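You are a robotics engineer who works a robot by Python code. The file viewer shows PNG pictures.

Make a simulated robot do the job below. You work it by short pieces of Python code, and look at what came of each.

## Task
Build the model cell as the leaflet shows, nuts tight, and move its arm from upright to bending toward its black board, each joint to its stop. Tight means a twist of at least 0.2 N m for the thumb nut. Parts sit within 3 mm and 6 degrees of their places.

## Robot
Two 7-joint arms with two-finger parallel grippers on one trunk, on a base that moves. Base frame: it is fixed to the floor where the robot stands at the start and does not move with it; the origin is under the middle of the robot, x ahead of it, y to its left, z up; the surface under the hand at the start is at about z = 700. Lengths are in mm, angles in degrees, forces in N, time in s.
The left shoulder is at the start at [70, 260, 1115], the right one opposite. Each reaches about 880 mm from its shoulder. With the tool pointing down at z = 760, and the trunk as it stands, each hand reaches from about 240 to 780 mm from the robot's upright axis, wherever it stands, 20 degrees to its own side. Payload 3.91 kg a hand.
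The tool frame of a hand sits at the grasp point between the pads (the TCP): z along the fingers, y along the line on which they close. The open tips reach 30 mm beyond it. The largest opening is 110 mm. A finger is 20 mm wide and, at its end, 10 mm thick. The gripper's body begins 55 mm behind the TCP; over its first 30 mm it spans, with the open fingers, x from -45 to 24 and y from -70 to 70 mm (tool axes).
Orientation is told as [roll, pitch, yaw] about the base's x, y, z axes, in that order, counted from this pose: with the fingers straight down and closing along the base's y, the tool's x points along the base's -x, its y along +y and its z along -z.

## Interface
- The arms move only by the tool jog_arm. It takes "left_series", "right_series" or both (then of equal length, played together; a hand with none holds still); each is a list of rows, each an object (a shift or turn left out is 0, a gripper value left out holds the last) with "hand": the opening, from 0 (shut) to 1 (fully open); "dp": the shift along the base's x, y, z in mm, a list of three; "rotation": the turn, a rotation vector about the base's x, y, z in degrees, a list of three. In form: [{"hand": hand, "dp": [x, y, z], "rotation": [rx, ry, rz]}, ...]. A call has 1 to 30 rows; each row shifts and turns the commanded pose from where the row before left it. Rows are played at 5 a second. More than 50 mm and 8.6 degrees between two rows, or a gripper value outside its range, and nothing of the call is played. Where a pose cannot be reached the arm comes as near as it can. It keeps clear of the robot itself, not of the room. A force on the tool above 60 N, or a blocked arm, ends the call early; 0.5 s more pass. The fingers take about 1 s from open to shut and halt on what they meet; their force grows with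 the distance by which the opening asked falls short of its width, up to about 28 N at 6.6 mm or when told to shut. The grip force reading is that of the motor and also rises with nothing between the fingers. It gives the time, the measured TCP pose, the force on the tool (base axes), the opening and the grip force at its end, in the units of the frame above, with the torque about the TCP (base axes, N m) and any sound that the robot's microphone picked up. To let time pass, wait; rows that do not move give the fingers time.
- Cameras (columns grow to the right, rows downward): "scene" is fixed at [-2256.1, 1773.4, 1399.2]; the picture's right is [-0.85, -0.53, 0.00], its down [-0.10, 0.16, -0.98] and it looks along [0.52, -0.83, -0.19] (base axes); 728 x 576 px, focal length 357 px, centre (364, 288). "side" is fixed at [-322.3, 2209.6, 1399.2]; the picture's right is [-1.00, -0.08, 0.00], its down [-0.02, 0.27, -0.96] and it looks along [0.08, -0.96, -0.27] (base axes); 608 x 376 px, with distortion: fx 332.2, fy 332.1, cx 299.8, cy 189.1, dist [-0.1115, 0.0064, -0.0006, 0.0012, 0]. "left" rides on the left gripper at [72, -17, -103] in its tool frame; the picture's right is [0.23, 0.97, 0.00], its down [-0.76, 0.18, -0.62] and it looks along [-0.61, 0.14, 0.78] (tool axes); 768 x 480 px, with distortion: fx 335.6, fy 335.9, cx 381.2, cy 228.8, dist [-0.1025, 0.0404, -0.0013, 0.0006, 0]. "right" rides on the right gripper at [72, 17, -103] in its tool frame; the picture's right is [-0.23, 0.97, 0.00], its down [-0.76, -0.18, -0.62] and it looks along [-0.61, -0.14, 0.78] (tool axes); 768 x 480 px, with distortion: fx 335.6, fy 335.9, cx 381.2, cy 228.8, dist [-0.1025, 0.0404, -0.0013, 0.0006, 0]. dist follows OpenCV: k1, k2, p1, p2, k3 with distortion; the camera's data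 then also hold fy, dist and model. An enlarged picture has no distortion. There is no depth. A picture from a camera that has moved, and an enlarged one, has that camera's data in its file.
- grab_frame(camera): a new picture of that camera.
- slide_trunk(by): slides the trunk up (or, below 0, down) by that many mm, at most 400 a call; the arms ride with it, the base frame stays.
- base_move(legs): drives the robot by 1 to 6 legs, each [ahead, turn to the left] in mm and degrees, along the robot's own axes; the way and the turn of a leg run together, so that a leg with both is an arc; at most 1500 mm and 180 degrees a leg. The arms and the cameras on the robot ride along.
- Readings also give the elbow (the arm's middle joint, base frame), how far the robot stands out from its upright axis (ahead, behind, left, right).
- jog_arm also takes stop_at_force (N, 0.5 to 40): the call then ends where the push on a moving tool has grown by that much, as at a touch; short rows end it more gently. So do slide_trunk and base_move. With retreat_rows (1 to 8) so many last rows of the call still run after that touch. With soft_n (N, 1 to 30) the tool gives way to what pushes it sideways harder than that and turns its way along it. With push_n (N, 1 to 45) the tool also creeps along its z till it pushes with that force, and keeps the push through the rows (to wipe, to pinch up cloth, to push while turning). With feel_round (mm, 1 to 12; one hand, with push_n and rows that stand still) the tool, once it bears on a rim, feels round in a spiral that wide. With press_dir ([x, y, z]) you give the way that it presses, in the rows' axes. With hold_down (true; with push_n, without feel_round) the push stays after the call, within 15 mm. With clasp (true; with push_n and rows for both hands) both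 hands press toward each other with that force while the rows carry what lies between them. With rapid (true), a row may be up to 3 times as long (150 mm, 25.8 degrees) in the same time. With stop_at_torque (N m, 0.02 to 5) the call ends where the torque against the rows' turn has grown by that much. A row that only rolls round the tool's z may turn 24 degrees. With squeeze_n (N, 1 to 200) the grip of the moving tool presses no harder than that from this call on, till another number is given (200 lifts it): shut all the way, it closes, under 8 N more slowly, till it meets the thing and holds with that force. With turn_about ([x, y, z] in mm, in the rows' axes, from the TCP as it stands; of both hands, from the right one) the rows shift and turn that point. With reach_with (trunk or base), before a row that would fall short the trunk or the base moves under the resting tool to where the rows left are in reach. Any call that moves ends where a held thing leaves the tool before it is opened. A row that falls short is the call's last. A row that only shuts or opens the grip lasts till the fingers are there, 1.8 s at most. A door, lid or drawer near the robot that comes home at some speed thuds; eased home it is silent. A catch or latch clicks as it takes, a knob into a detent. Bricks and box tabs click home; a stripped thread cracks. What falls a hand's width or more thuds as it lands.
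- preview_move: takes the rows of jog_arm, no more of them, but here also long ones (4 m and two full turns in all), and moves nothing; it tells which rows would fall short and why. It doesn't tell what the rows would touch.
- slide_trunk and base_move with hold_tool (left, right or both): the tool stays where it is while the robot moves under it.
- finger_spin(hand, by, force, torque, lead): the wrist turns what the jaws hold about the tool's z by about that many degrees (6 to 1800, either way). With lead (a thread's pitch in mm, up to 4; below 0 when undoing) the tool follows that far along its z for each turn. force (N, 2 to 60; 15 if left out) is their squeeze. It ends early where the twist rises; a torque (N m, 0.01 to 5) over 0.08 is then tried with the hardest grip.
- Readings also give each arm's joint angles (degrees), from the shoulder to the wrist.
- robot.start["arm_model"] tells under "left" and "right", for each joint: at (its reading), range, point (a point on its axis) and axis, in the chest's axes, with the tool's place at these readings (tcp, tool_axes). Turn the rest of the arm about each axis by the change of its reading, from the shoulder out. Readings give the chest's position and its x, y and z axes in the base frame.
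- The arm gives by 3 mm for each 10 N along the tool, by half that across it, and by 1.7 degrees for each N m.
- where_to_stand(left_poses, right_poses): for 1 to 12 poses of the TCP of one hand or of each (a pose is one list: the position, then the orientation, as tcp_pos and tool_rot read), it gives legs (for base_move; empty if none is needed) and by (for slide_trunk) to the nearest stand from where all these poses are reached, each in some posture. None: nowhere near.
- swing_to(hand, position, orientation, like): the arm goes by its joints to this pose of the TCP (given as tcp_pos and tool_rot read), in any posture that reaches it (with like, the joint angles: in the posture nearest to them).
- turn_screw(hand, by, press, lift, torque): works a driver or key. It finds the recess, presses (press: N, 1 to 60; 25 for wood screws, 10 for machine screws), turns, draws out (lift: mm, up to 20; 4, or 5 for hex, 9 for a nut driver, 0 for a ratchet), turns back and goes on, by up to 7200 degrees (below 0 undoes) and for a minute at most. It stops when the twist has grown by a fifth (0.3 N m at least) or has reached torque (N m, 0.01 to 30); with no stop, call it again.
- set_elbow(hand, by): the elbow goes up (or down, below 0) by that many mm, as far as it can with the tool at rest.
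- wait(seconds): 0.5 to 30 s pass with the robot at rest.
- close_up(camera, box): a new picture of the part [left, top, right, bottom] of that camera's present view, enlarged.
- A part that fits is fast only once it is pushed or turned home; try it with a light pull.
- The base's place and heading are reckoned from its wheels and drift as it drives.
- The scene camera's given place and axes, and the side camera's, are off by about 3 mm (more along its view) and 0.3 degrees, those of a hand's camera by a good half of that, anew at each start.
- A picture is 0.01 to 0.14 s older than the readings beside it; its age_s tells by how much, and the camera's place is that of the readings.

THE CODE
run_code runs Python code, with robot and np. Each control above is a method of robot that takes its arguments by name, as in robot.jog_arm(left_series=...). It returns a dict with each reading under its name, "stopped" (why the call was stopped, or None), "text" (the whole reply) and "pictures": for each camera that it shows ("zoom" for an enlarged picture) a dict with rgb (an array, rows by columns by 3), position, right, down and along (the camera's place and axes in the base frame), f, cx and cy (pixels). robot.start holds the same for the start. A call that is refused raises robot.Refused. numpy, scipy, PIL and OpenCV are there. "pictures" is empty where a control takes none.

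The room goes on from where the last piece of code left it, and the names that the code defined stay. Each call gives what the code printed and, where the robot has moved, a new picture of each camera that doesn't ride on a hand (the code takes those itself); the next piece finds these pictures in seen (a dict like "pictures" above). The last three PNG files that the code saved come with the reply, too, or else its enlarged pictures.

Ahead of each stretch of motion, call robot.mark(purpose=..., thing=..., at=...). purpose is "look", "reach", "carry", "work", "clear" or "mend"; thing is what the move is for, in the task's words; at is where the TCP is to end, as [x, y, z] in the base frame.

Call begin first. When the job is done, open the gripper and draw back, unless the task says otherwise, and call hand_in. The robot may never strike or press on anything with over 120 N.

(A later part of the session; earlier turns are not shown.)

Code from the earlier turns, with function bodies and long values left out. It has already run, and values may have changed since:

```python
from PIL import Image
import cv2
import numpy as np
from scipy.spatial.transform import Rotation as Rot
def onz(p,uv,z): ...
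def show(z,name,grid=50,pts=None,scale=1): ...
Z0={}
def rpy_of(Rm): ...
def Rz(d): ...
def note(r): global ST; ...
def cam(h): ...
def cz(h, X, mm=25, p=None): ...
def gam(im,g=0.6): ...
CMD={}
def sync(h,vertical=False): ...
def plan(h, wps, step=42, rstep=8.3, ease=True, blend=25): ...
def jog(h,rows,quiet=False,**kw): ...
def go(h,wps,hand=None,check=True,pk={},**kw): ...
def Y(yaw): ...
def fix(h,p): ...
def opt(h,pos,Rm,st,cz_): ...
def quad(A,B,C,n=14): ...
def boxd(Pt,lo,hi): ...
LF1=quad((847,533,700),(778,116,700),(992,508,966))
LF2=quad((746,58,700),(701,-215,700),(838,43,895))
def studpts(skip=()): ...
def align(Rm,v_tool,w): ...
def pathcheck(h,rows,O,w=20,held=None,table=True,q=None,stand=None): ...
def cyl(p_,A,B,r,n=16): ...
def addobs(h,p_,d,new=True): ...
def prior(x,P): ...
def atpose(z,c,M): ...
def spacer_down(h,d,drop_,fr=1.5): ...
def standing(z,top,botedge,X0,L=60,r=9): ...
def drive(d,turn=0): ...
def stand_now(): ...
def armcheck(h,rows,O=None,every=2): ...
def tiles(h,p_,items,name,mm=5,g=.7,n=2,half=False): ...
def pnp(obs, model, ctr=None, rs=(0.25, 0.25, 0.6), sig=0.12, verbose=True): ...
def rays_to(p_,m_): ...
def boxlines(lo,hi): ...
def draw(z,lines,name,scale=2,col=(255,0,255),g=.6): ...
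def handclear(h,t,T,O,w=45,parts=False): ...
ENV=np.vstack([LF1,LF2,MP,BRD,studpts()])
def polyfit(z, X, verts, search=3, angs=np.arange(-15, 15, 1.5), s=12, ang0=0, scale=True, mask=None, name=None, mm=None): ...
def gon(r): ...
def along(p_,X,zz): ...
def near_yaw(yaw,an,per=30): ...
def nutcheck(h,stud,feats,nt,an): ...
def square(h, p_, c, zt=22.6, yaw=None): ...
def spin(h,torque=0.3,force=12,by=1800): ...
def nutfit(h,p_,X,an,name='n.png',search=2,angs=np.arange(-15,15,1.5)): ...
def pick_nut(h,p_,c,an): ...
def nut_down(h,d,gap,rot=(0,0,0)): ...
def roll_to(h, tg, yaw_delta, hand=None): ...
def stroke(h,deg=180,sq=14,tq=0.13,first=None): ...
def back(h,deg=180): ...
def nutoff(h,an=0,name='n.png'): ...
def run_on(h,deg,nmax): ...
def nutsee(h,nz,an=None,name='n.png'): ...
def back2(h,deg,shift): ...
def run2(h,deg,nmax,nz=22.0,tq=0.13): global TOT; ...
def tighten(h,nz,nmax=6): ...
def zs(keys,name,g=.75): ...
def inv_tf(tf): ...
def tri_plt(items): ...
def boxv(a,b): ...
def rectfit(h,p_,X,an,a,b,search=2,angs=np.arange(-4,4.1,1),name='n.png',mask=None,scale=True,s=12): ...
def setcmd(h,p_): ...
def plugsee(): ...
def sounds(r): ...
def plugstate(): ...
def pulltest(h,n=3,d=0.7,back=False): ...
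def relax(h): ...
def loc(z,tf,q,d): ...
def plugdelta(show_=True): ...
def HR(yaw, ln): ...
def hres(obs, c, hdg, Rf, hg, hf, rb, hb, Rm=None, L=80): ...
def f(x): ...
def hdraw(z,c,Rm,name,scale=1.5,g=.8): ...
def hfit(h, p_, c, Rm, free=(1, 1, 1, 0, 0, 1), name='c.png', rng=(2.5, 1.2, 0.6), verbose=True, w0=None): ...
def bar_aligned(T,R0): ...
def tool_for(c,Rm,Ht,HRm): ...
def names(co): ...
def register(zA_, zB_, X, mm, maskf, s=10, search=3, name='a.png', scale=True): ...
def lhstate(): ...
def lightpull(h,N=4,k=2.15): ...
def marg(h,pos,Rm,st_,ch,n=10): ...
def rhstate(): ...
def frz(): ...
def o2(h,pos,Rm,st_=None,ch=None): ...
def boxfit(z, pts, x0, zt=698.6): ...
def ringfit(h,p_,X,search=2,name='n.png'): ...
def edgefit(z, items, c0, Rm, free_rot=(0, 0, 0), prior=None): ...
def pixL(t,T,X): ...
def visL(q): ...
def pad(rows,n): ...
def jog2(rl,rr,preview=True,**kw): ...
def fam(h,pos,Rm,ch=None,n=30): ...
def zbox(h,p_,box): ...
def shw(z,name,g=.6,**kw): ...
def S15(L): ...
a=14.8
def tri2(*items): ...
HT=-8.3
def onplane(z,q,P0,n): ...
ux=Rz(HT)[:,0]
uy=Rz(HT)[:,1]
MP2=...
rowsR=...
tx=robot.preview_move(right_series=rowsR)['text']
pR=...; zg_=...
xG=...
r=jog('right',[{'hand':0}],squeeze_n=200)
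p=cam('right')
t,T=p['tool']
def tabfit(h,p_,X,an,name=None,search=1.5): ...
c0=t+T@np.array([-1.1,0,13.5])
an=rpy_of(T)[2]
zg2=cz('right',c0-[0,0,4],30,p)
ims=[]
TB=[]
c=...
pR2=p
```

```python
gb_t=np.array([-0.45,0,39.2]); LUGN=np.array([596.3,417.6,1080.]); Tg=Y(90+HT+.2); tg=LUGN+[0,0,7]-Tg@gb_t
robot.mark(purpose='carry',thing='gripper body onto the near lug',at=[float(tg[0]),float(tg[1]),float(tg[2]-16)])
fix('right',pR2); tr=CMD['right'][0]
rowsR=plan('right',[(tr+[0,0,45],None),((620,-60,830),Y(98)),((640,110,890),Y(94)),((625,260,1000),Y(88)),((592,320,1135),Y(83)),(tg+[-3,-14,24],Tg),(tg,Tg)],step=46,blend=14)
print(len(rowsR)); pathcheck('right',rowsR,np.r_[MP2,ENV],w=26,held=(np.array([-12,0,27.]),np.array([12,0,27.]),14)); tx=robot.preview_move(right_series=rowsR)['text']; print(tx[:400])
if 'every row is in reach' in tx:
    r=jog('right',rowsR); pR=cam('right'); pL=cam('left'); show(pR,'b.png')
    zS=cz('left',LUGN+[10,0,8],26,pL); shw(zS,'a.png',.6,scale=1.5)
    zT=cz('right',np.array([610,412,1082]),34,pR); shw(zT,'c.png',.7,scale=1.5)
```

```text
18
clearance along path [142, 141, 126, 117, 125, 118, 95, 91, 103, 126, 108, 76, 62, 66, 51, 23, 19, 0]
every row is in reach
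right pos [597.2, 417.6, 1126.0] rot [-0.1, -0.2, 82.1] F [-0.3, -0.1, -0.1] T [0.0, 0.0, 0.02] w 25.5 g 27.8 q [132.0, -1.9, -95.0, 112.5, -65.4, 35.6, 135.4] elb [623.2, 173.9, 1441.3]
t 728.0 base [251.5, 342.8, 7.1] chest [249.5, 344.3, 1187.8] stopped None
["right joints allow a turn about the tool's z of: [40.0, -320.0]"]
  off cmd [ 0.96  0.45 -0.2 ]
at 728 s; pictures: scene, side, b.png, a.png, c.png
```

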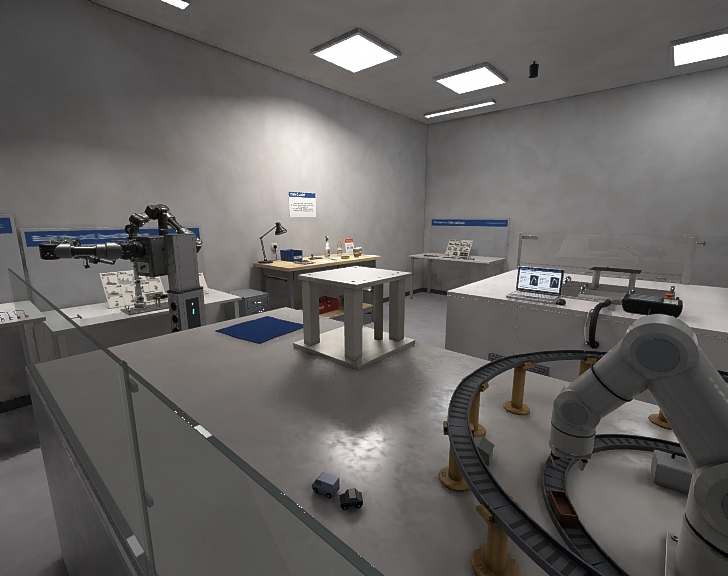

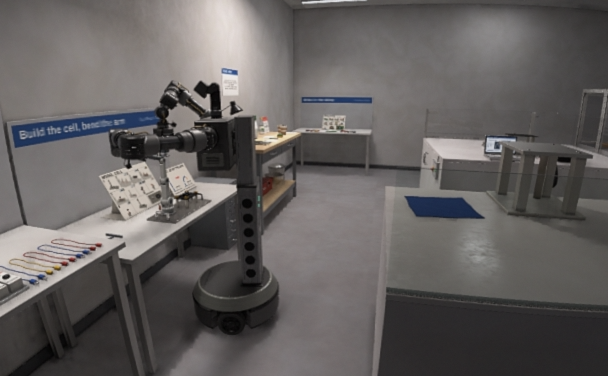

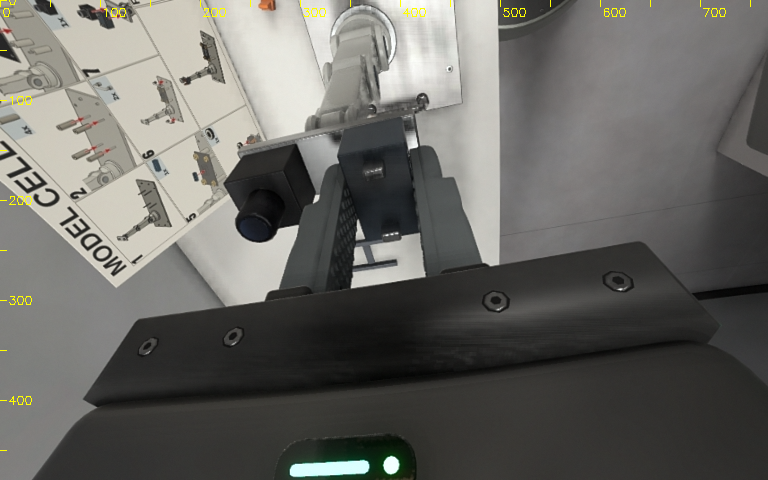

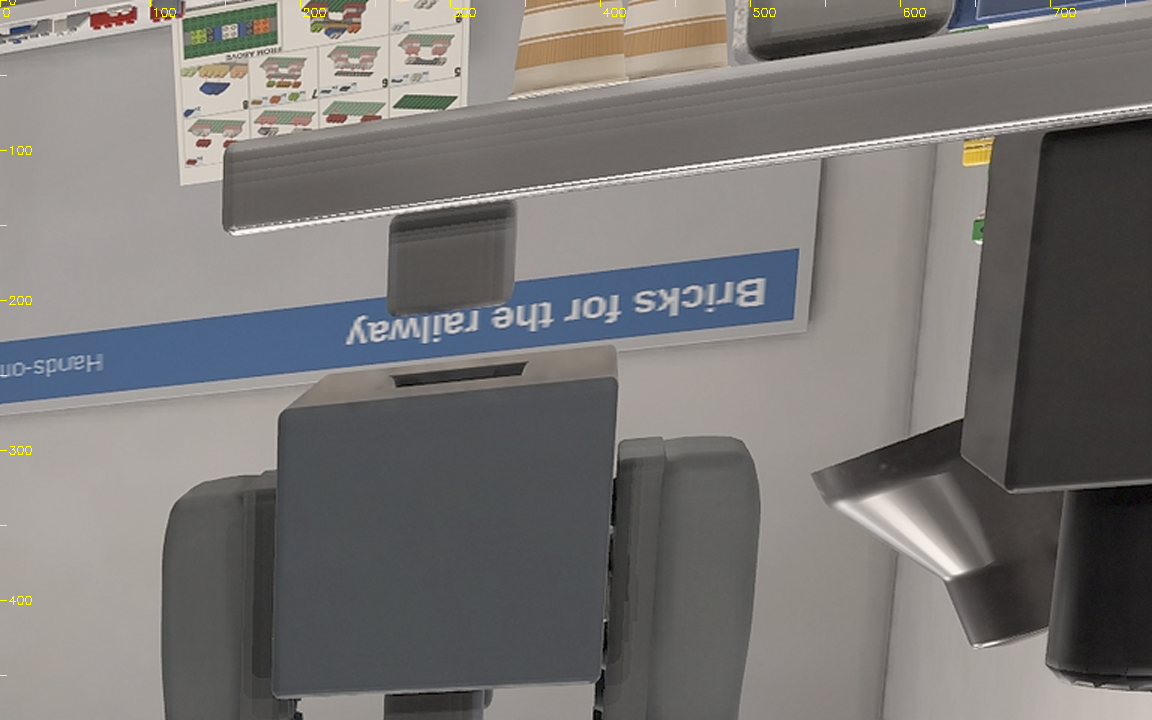

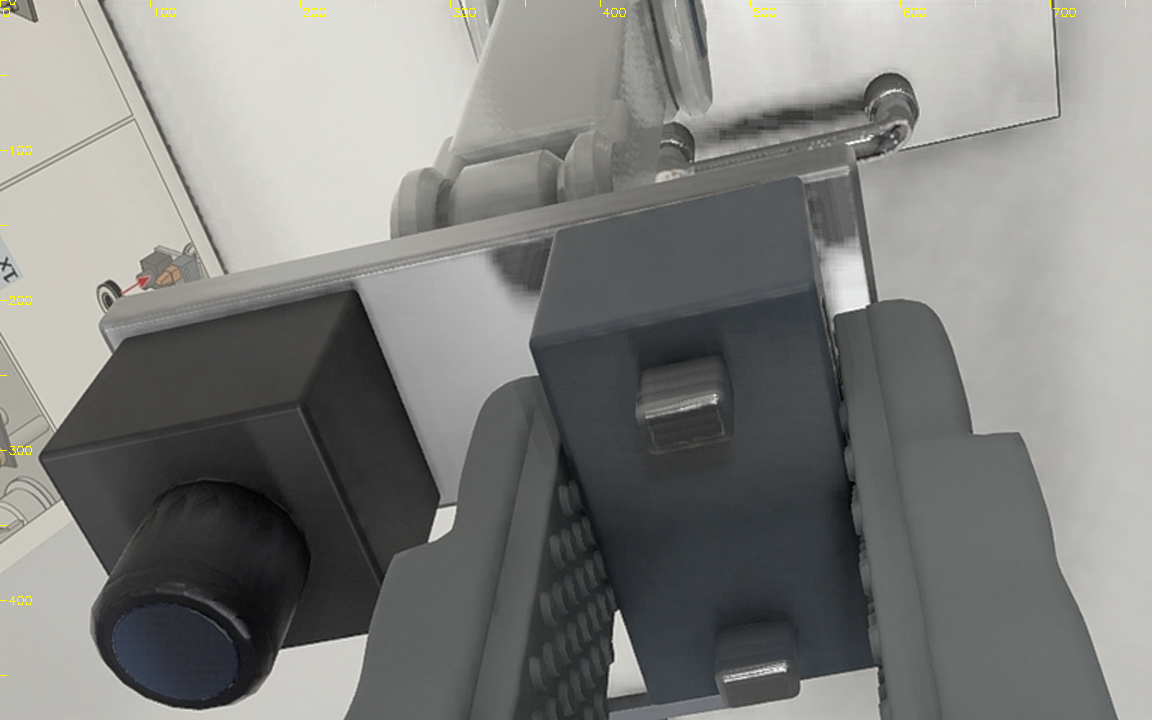

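```python
t,T=pR['tool']; cG=t+T@gb_t; print('body (right frame)',cG,rpy_of(T))
Rh=Rz(HT)
cM,RM=edgefit(zT,[((0,-a,0.2),(1,0,0),S15([(150,332),(335,293)])),((a,-a,0),(0,0,1),S15([(110,355),(55,432)])),((a,0,27.8),(0,1,0),S15([(50,475),(100,560)])),((0,a,27.8),(1,0,0),S15([(290,647),(360,635)])),((-a,0,0.2),(0,1,0),S15([(368,315),(432,480)])),((0,-a,27.8),(1,0,0),S15([(70,452),(280,410)])),((-a,0,27.8),(0,1,0),S15([(315,435),(375,570)]))],np.array([651,409.7,1071.4]),Rh,free_rot=(0,0,1))
print('mounted camera',cM); lugN=cM+RM@[-55.3,0,9]; print('by right view: dx,dy,gap',(lugN-cG)@ux,(lugN-cG)@uy,cG[2]-lugN[2])
E=[onplane(zS,q,LUGN,uy) for q in S15([(388,290),(514,278)])]; top=onplane(zS,S15([(450,310)])[0],LUGN+7*uy,uy)
SL=[onplane(zS,q,cG,uy) for q in S15([(393,381),(525,369)])]; print('by left view: dx',(np.mean(E,0)-np.mean(SL,0))@ux,'gap',np.mean(SL,0)[2]-top[2],np.linalg.norm(E[0]-E[1]),np.linalg.norm(SL[0]-SL[1]))
```

```text
body (right frame) [ 595.37  417.97 1085.53] [-0.03 -0.17 82.2 ]
res [-0.01 -0.13 -0.15 -0.02  0.09  0.06 -0.03 -0.04  0.12 -0.01  0.23  0.11 -0.07 -0.08] turn [ 0.    0.   -0.57]
mounted camera [ 651.03  410.75 1069.83]
by right view: dx,dy,gap 0.8203410373617049 1.4295286794591477 6.700074810004708
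by left view: dx -0.9669149005686485 gap 6.161224951860049 10.195697875566871 10.741906291642271
at 728 s; pictures: none, as the robot has not moved
```

```python
Q=np.array([onz(zT,q,cM[2]) for q in S15([(112,330),(340,280),(540,236),(835,172)])]); print((Q-cG)@uy+16.05,(Q-cG)@ux,np.degrees(np.arctan2(*(Q[0]-Q[3])[1::-1])))
dy=np.clip(np.mean(((Q-cG)@uy+16.05)[2:]),.3,1.5)
d=-0.6*ux+dy*uy; z0=ST['right_tcp_pos'][2]
rv=np.degrees(Rot.from_matrix(Y(90+HT+.1)@T.T).as_rotvec()); d=d-np.cross(np.radians(rv),cG-t); print(d,rv)
r=jog('right',[{'dp':[d[0],d[1],-2],'rotation':[float(v) for v in rv]},{'dp':[0,0,-2.5]}]+[{'dp':[0,0,-1.5]}]*10,stop_at_force=2.5); print('went',z0-r['right_tcp_pos'][2],sounds(r))
pL=cam('left'); zS=cz('left',LUGN+[10,0,8],26,pL); shw(zS,'a.png',.6,scale=1.5)
```

```text
[0.86 0.79 0.72 0.71] [ 71.94  42.74  18.26 -16.01] -8.199201594085318
[-0.46  0.91  0.  ] [-0.16  0.05 -0.4 ]
right pos [597.6, 420.5, 1118.2] rot [-0.1, -0.1, 81.7] F [0.4, -1.4, 0.8] T [0.0, -0.01, 0.03] w 25.5 g 27.7 q [131.3, -2.5, -95.1, 112.8, -65.3, 34.7, 136.5] elb [626.9, 178.7, 1434.1]
t 729.8 base [251.5, 342.8, 7.1] chest [249.8, 344.1, 1187.7] stopped stopped in row 6 (right hand): the force on the tool changed by as much as was asked; the commanded pose now lies on the row's line, as far along as the tool got
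["right joints allow a turn about the tool's z of: [30.0, -320.0]", "stopped in row 6 (right hand): the force on the tool changed by as much as was asked; the commanded pose now lies on the row's line, as far along as the tool got"]
  off cmd [ 1.82  2.44 11.5 ]
went 7.7999999999999545 []
at 730 s; pictures: scene, side, a.png
```

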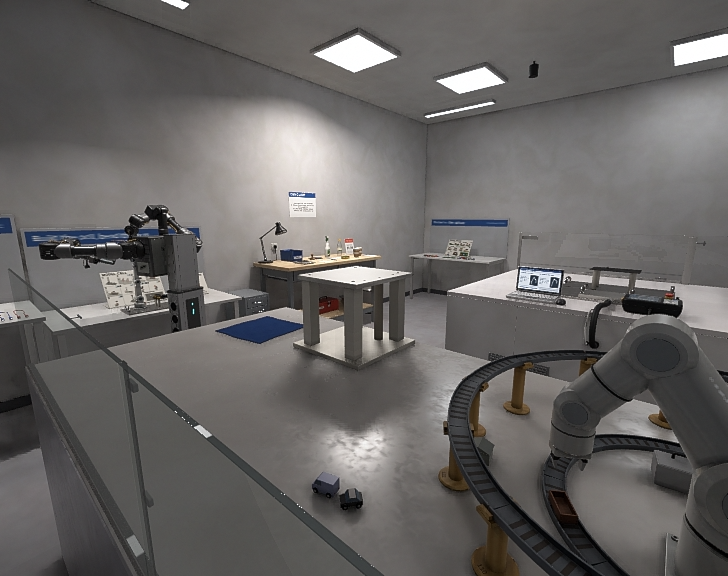

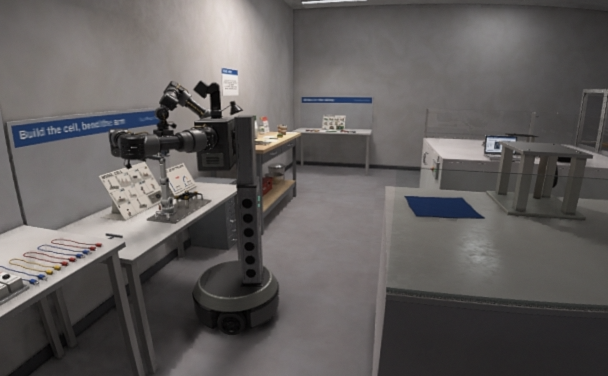

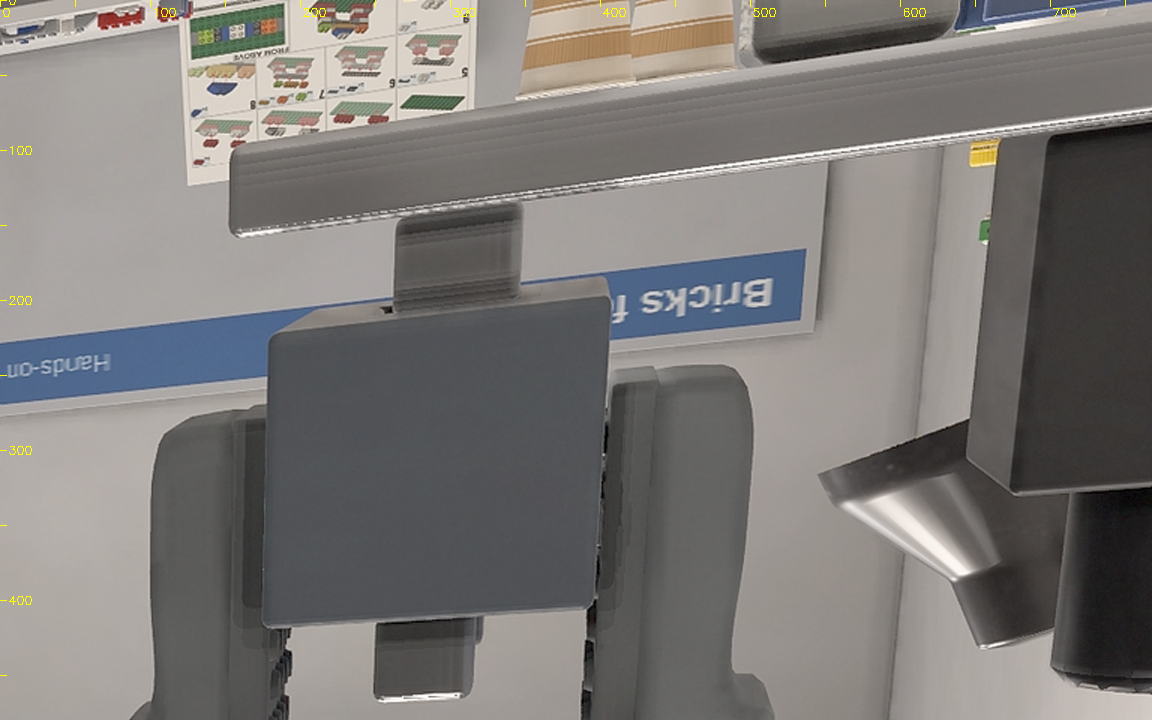

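```python
robot.mark(purpose='work',thing='gripper body: press home',at=[598,420,1110.5])
z0=ST['right_tcp_pos'][2]
r=jog('right',[{'dp':[float(v) for v in .5*ux-.2*uy]}]+[{}]*9,push_n=8); print('went',z0-r['right_tcp_pos'][2],sounds(r))
pL=cam('left'); zS=cz('left',LUGN+[20,0,8],34,pL); shw(zS,'a.png',.6,scale=1.5)
if sounds(r):
    robot.mark(purpose='work',thing='gripper body: light pull',at=[598,420,1111])
    r=lightpull('right',2.5)
```

```text
right pos [597.1, 419.7, 1109.4] rot [0.0, 0.2, 81.5] F [0.6, -3.6, 8.6] T [-0.05, -0.03, 0.0] w 25.5 g 27.8 q [130.3, -2.8, -95.6, 113.0, -65.3, 33.7, 136.8] elb [629.0, 180.8, 1427.0]
t 731.9 base [251.5, 342.8, 7.1] chest [249.8, 344.1, 1188.2] stopped None
["right joints allow a turn about the tool's z of: [30.0, -320.0]", 'heard: snap']
  off cmd [-0.97 -0.53 -8.8 ]
went 8.799999999999955 ['heard: snap']
pull [0.34, -3.08, -4.85] rose 0.0 []
at 733 s; pictures: scene, side, a.png
```

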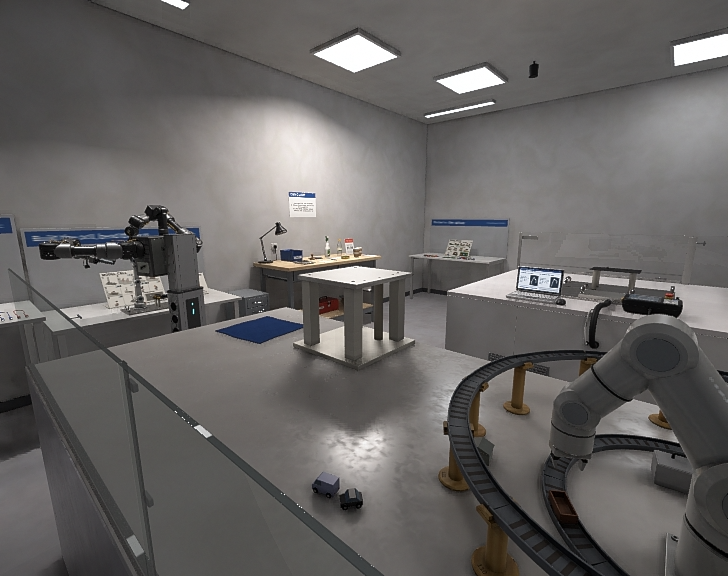

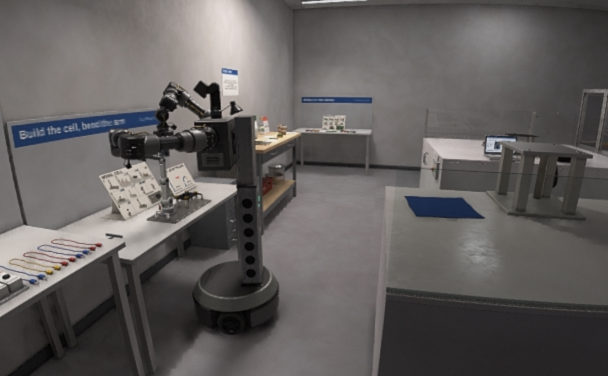

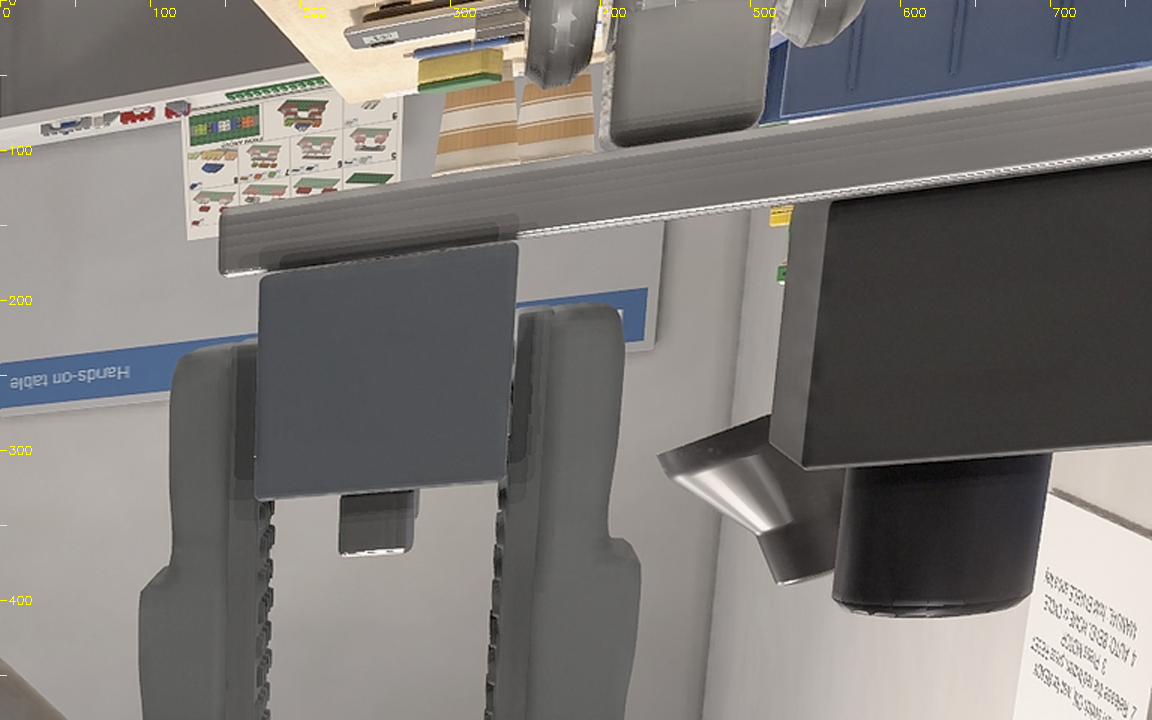

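```python
pR=cam('right'); t,T=pR['tool']; TABR=t+T@np.array([14.55,0,5.1]); TABL=t+T@np.array([-15.5,0,5.1]); print(TABR,TABL,rpy_of(T))
z=cz('right',np.array([900,250,830.]),60,pR); Image.fromarray(np.asarray(z['rgb']).astype(np.uint8)[::-1,::-1]).save('a.png')
robot.mark(purpose='clear',thing='gripper body',at=[597,410,1160])
r=jog('right',[{'hand':35/110,'dp':[0,-0.5,-1.8]},{}],quiet=True); sync('right',True); t=CMD['right'][0]
MP3=np.r_[MP2,[[597+dx_,419+dy_,z_] for dx_ in (-13,13) for dy_ in (-22,0,22) for z_ in (1080,1096)],[TABR,TABL]]
rowsR=plan('right',[(t+[0,0,42],None),((612,310,1145),Y(80)),((700,265,1010),Y(74)),((722,300,850),Y(68)),((726,323,790),Y(65.6))],step=44,blend=24)
print(len(rowsR)); pathcheck('right',rowsR,np.r_[MP3,ENV],w=35); armcheck('right',rowsR,np.r_[MP3,LF1,LF2]); tx=robot.preview_move(right_series=rowsR+[{'dp':[0,0,-50]}])['text']; print(tx[:400])
```

```text
[ 594.09  403.94 1104.5 ] [ 598.47  433.67 1104.35] [ 0.05  0.28 81.61]
14
clearance along path [6, 19, 39, 71, 75, 63, 54, 56, 47, 44, 46, 44, 42, 41]
arm clearance ['114..114', '137..137', '121..121', '98..98', '73..73', '56..56', '39..48', '34..49']
every row is in reach
at 735 s; pictures: scene, side, a.png
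```

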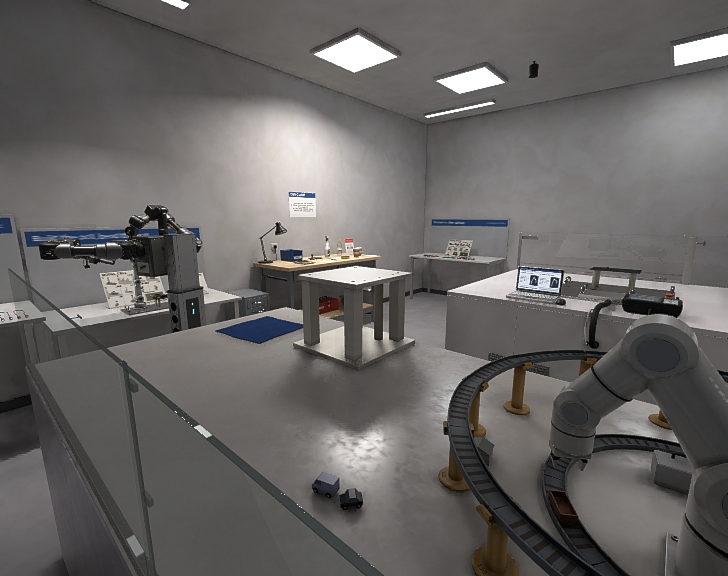

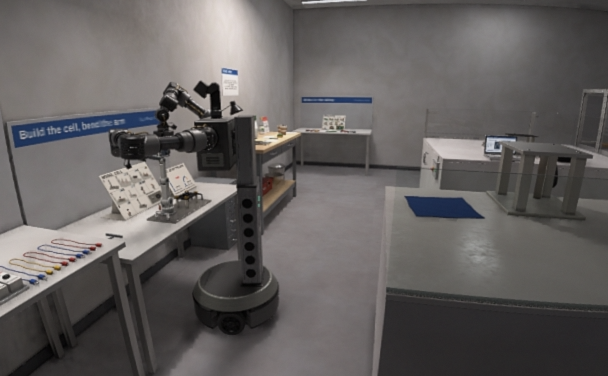

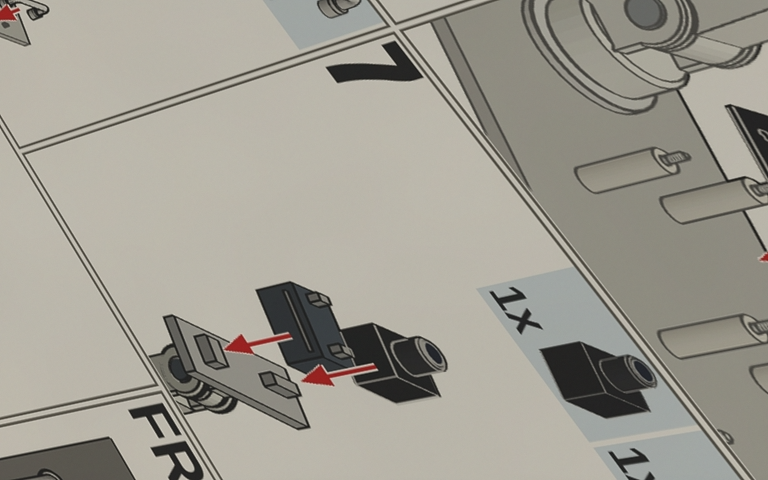

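```python
robot.mark(purpose='reach',thing='first orange finger',at=[726,323,742])
r=jog('right',rowsR); pR=cam('right'); show(pR,'b.png')
zf=cz('right',np.array([726,324,714]),17,pR); shw(zf,'c.png',.8,scale=1.5)
```

```text
right pos [727.9, 321.3, 791.0] rot [-0.1, 0.0, 65.4] F [-0.4, -0.8, 0.8] T [-0.01, 0.03, 0.04] w 34.4 g 0.1 q [91.3, 6.9, -121.1, 97.8, -59.2, -2.8, 121.3] elb [728.7, 122.5, 1178.8]
t 738.6 base [251.5, 342.8, 7.1] chest [249.8, 343.1, 1186.7] stopped None
["right joints allow a turn about the tool's z of: [60.0, -300.0]"]
  off cmd [ 1.9 -1.7  1. ]
at 739 s; pictures: scene, side, b.png, c.png
```

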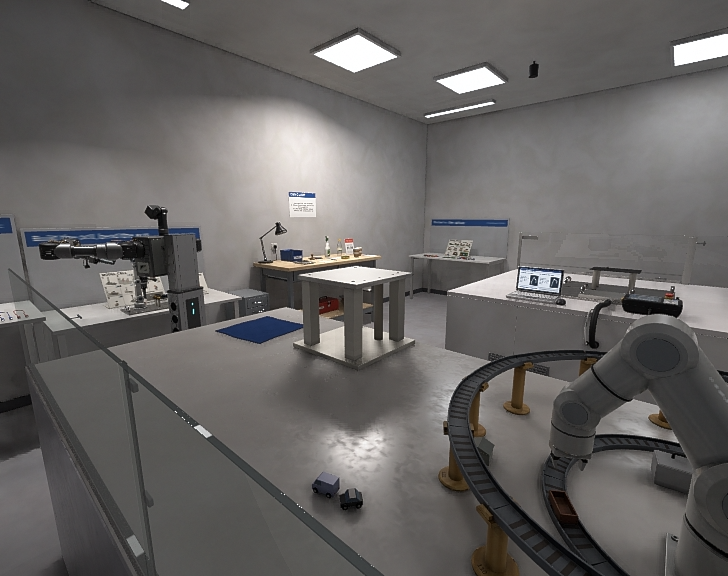

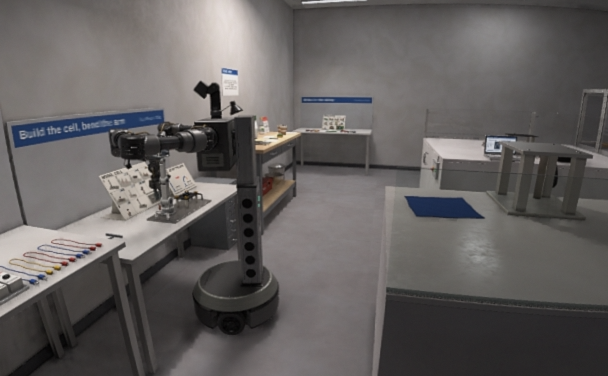

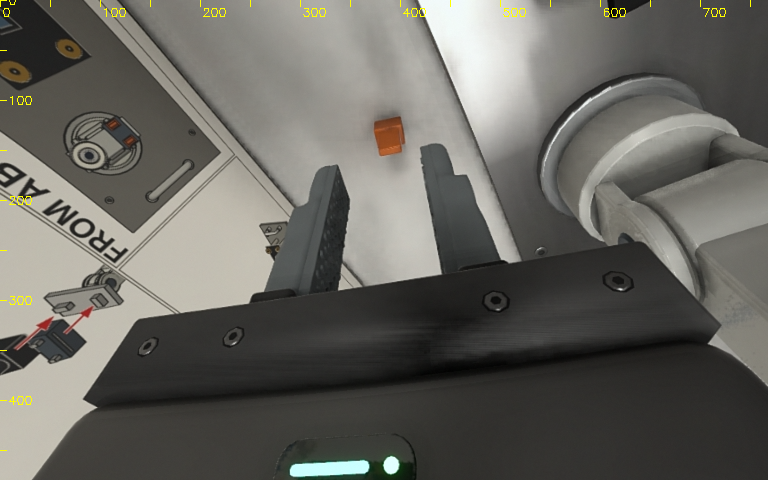

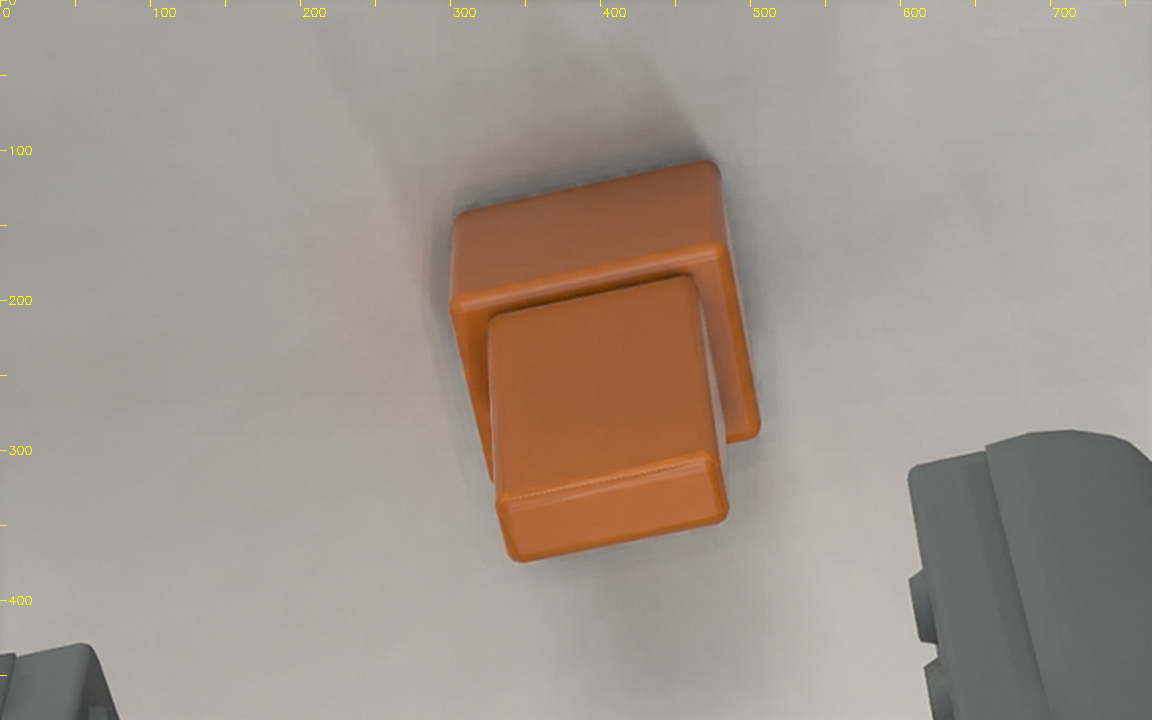

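```python
xF=boxfit(zf,list(zip([(-1,-1,0),(-1,1,0),(-1,-1,1),(-1,1,1),(1,1,1)],S15([(453,212),(719,156),(449,305),(726,246),(763,437)]))),[726,324,66,11,16,12])
za=Z0['or1a']
xFa=boxfit(za,list(zip([(-1,-1,0),(-1,1,0),(-1,-1,1),(-1,1,1),(1,1,1),(1,1,0)],[(333,160),(484,211),(282,216),(441,266),(428,361),(471,298)])),[726,324,66,11,16,12])
for hh in (28,30,32,34):
    Q=np.array([onz(zf,q,698.6+hh) for q in S15([(497,500),(714,455),(729,521),(513,564)])]); Qa=np.array([onz(za,q,698.6+hh) for q in [(227,338),(353,377),(349,408),(225,370)]])
    print(hh,Rz(xF[2]).T@(Q.mean(0)-[xF[0],xF[1],698.6]),Rz(xFa[2]).T@(Qa.mean(0)-[xFa[0],xFa[1],698.6]),np.linalg.norm(Q[0]-Q[1]).round(1),np.linalg.norm(Q[1]-Q[2]).round(1))
z=zbox('right',pR,[55,100,165,190]); im=gam(np.asarray(z['rgb']).astype(np.uint8),.7); Image.fromarray(cv2.resize(im,None,fx=1.4,fy=1.4,interpolation=cv2.INTER_CUBIC)).save('a.png')
```

```text
[725.4  325.83  64.75  11.44  15.8   13.9 ] res 1.0
[726.61 322.74  65.43  11.29  15.6   13.86] res 1.6
28 [ 1.72 -0.25 28.  ] [ 2.74 -1.32 28.  ] 11.8 3.9
30 [ 0.78 -0.09 30.  ] [ 1.33 -0.68 30.  ] 11.6 3.8
32 [-0.16  0.07 32.  ] [-0.08 -0.03 32.  ] 11.5 3.8
34 [-1.1   0.23 34.  ] [-1.5   0.61 34.  ] 11.3 3.7
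at 739 s; pictures: a.png
```

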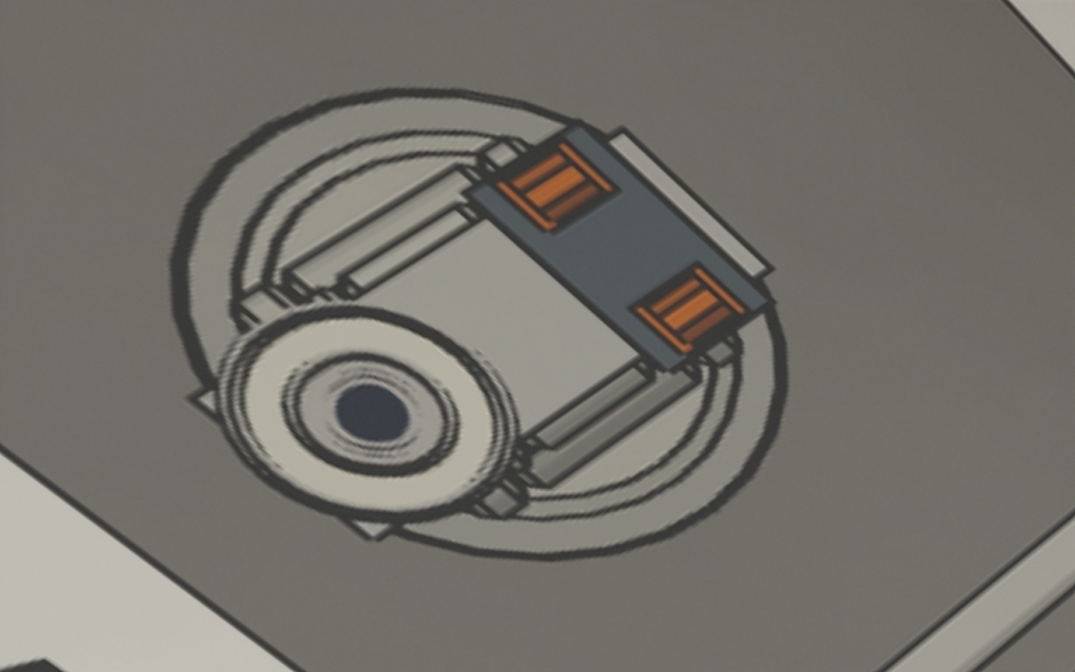

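```python
def fingertop(h,p_,X,an,search=2.5,name='n.png'):
    z=cz(h,X,10,p_); c,an2,k,im=polyfit(z,X,boxv(3.9,11.6),search=search,s=24,ang0=an,angs=np.arange(-4,4.1,1),scale=False,name=name); return c,an2
ywF=65.0
robot.mark(purpose='reach',thing='first orange finger',at=[float(xF[0]),float(xF[1]),734])
setcmd('right',pR); r=go('right',[((xF[0],xF[1],768),Y(ywF)),((xF[0],xF[1],734),Y(ywF))],hand=30,pk={'step':22,'blend':6})
p=cam('right'); t,T=p['tool']; pR2=p
zf2=cz('right',np.array([xF[0],xF[1],714]),17,p); shw(zf2,'c.png',.8,scale=1.5,pts=np.array([np.array([xF[0],xF[1],698.6])+Rz(xF[2])@[sx*5.7,sy*7.9,sz] for sx in(-1,1) for sy in(-1,1) for sz in (0,13.9)]))
c,an=fingertop('right',p,np.array([xF[0],xF[1],730.4]),xF[2]); print(c,an,T.T@(c-t),an-rpy_of(T)[2])
```

```text
right pos [725.8, 326.0, 733.7] rot [0.3, 0.0, 65.2] F [-0.1, 0.1, 0.2] T [0.04, 0.01, -0.02] w 29.5 g 0.1 q [84.3, 5.2, -123.2, 90.5, -56.2, -5.6, 117.0] elb [724.6, 132.6, 1131.4]
t 740.1 base [251.5, 342.8, 7.1] chest [249.9, 343.0, 1186.7] stopped None
["right joints allow a turn about the tool's z of: [60.0, -300.0]"]
  off cmd [ 0.4   0.17 -0.3 ]
[725.57 324.35 730.4 ] 65.84560026539756 [-0.81 -0.47  3.7 ] 0.5837499138591227
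at 740 s; pictures: scene, side, c.png, n.png
```

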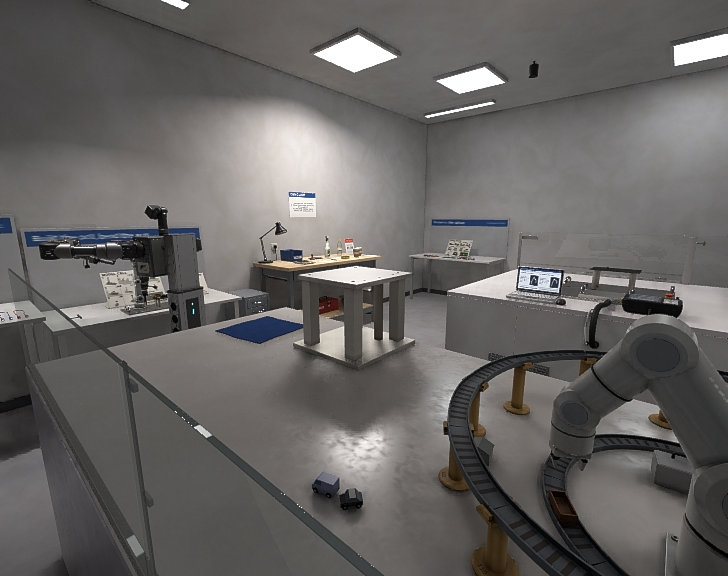

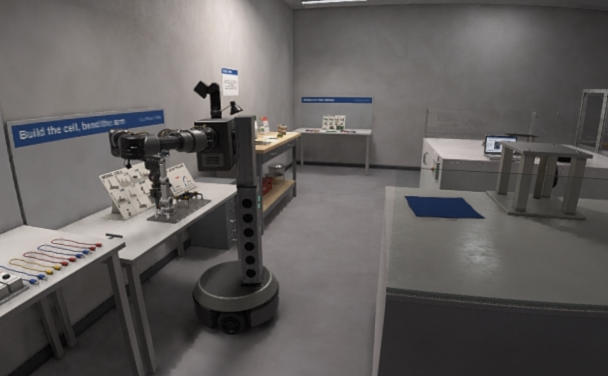

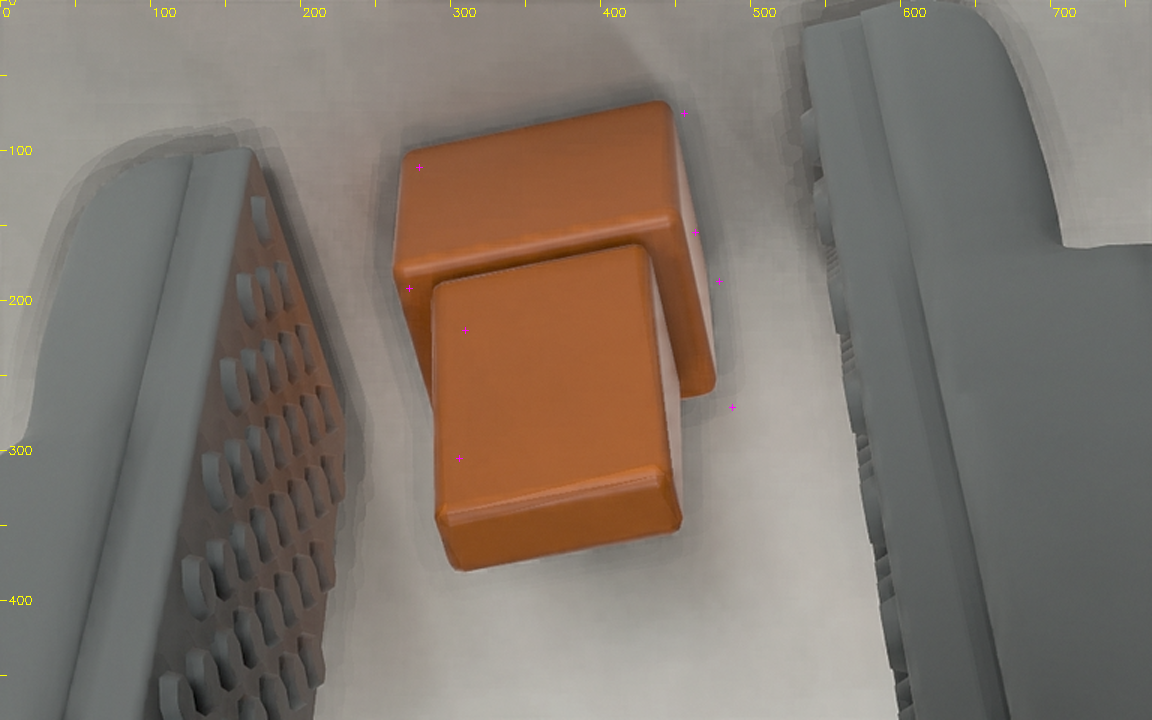

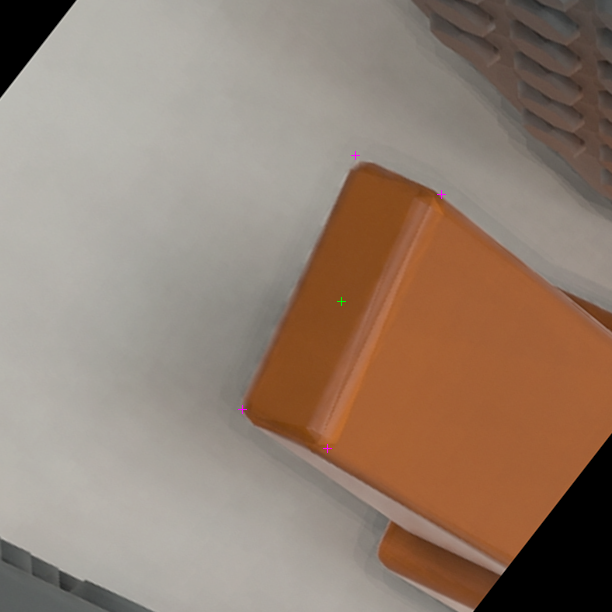

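```python
pR2=cam('right'); show(pR2,'a.png') if False else None
Image.fromarray(pR2['rgb']).save('a.png')
z=cz('right',[725.8,326,720],30,pR2); Image.fromarray(z['rgb']).save('b.png')
print(pR2['tool'], ST['right_tcp_pos'], ST['right_tool_rot'])
```

```text
(array([724.82, 323.8 , 734.11]), array([[-0.42, -0.91, -0.01],
       [-0.91,  0.42,  0.  ],
       [-0.  ,  0.01, -1.  ]])) [725.8, 326.0, 733.7] [0.3, 0.0, 65.2]
at 740 s; pictures: a.png, b.png
```

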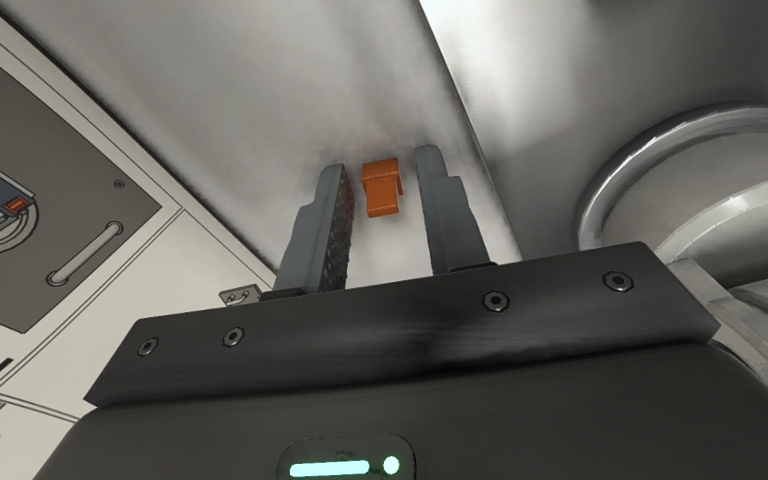

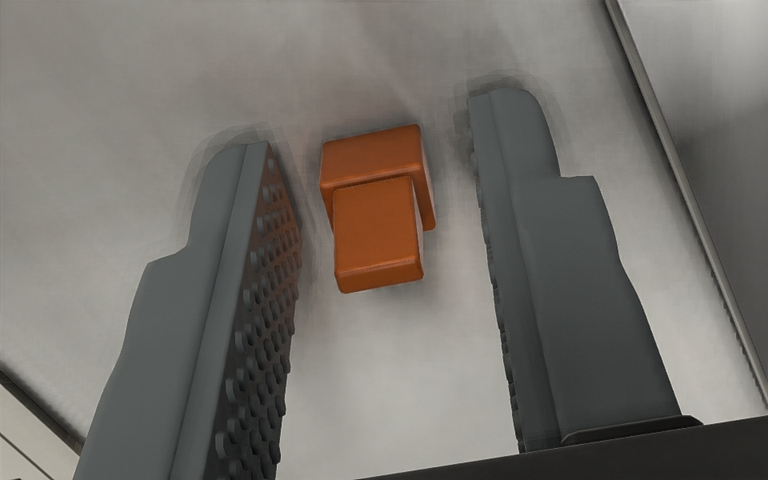

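```python
robot.mark(purpose='reach',thing='orange finger',at=[725,325,734])
r=jog('right',[{'hand':0}],squeeze_n=8)
r=jog('right',[{'hand':0}],squeeze_n=200)
pR2=cam('right'); z=cz('right',[725.8,326,720],24,pR2); Image.fromarray(z['rgb']).save('b.png')
print(pR2['tool'])
```

```text
right pos [725.4, 327.1, 733.7] rot [0.3, 0.0, 65.2] F [-0.2, 1.3, -0.7] T [0.0, -0.02, -0.03] w 15.9 g 7.6 q [84.3, 5.1, -123.1, 90.3, -56.3, -5.4, 116.9] elb [723.4, 133.4, 1131.7]
t 742.1 base [251.5, 342.8, 7.1] chest [249.9, 343.3, 1186.7] stopped None
["right joints allow a turn about the tool's z of: [60.0, -300.0]"]
  off cmd [ 0.    1.27 -0.3 ]
right pos [726.2, 327.6, 732.9] rot [0.3, 0.0, 65.2] F [0.2, -0.1, -0.6] T [0.0, 0.01, 0.02] w 15.8 g 28.3 q [84.3, 5.2, -123.1, 90.4, -56.3, -5.6, 117.0] elb [723.4, 133.4, 1131.7]
t 742.5 base [251.5, 342.8, 7.1] chest [249.9, 343.4, 1186.7] stopped None
["right joints allow a turn about the tool's z of: [60.0, -300.0]"]
  off cmd [ 0.8   1.77 -1.1 ]
(array([725.36, 326.31, 733.68]), array([[-0.42, -0.91, -0.01],
       [-0.91,  0.42,  0.  ],
       [ 0.  ,  0.01, -1.  ]]))
at 743 s; pictures: scene, side, b.png
```

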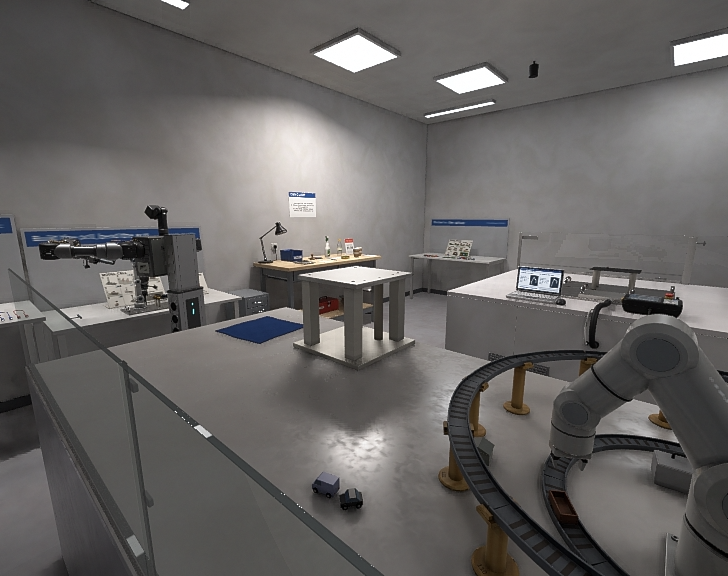

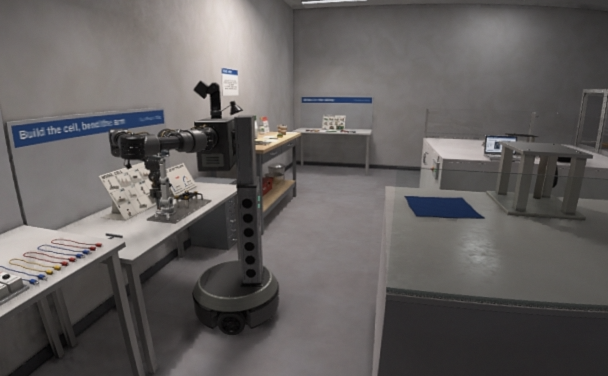

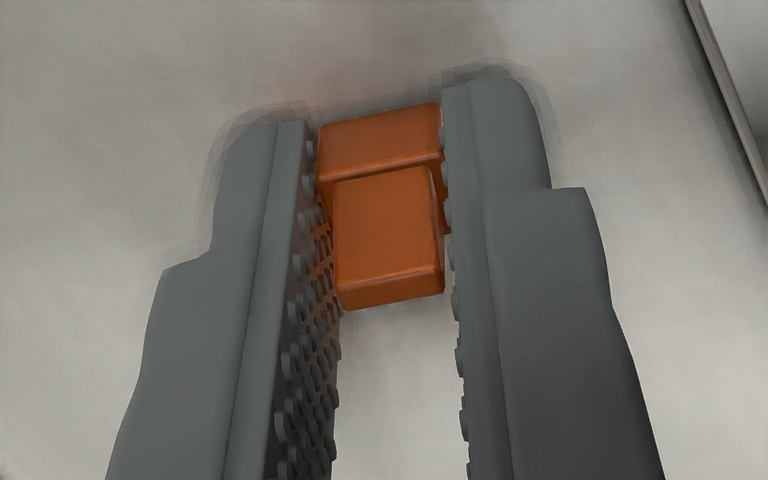

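```python
t,T=pR2['tool']
X=t+T@np.array([-0.8,-0.3,3.2]); c,an=fingertop('right',pR2,X,65.2,name='a.png'); print('top in tool',(c-t)@T,an)
```

```text
top in tool [0.64 0.25 3.21] 66.16976765926438
at 743 s; pictures: a.png
```

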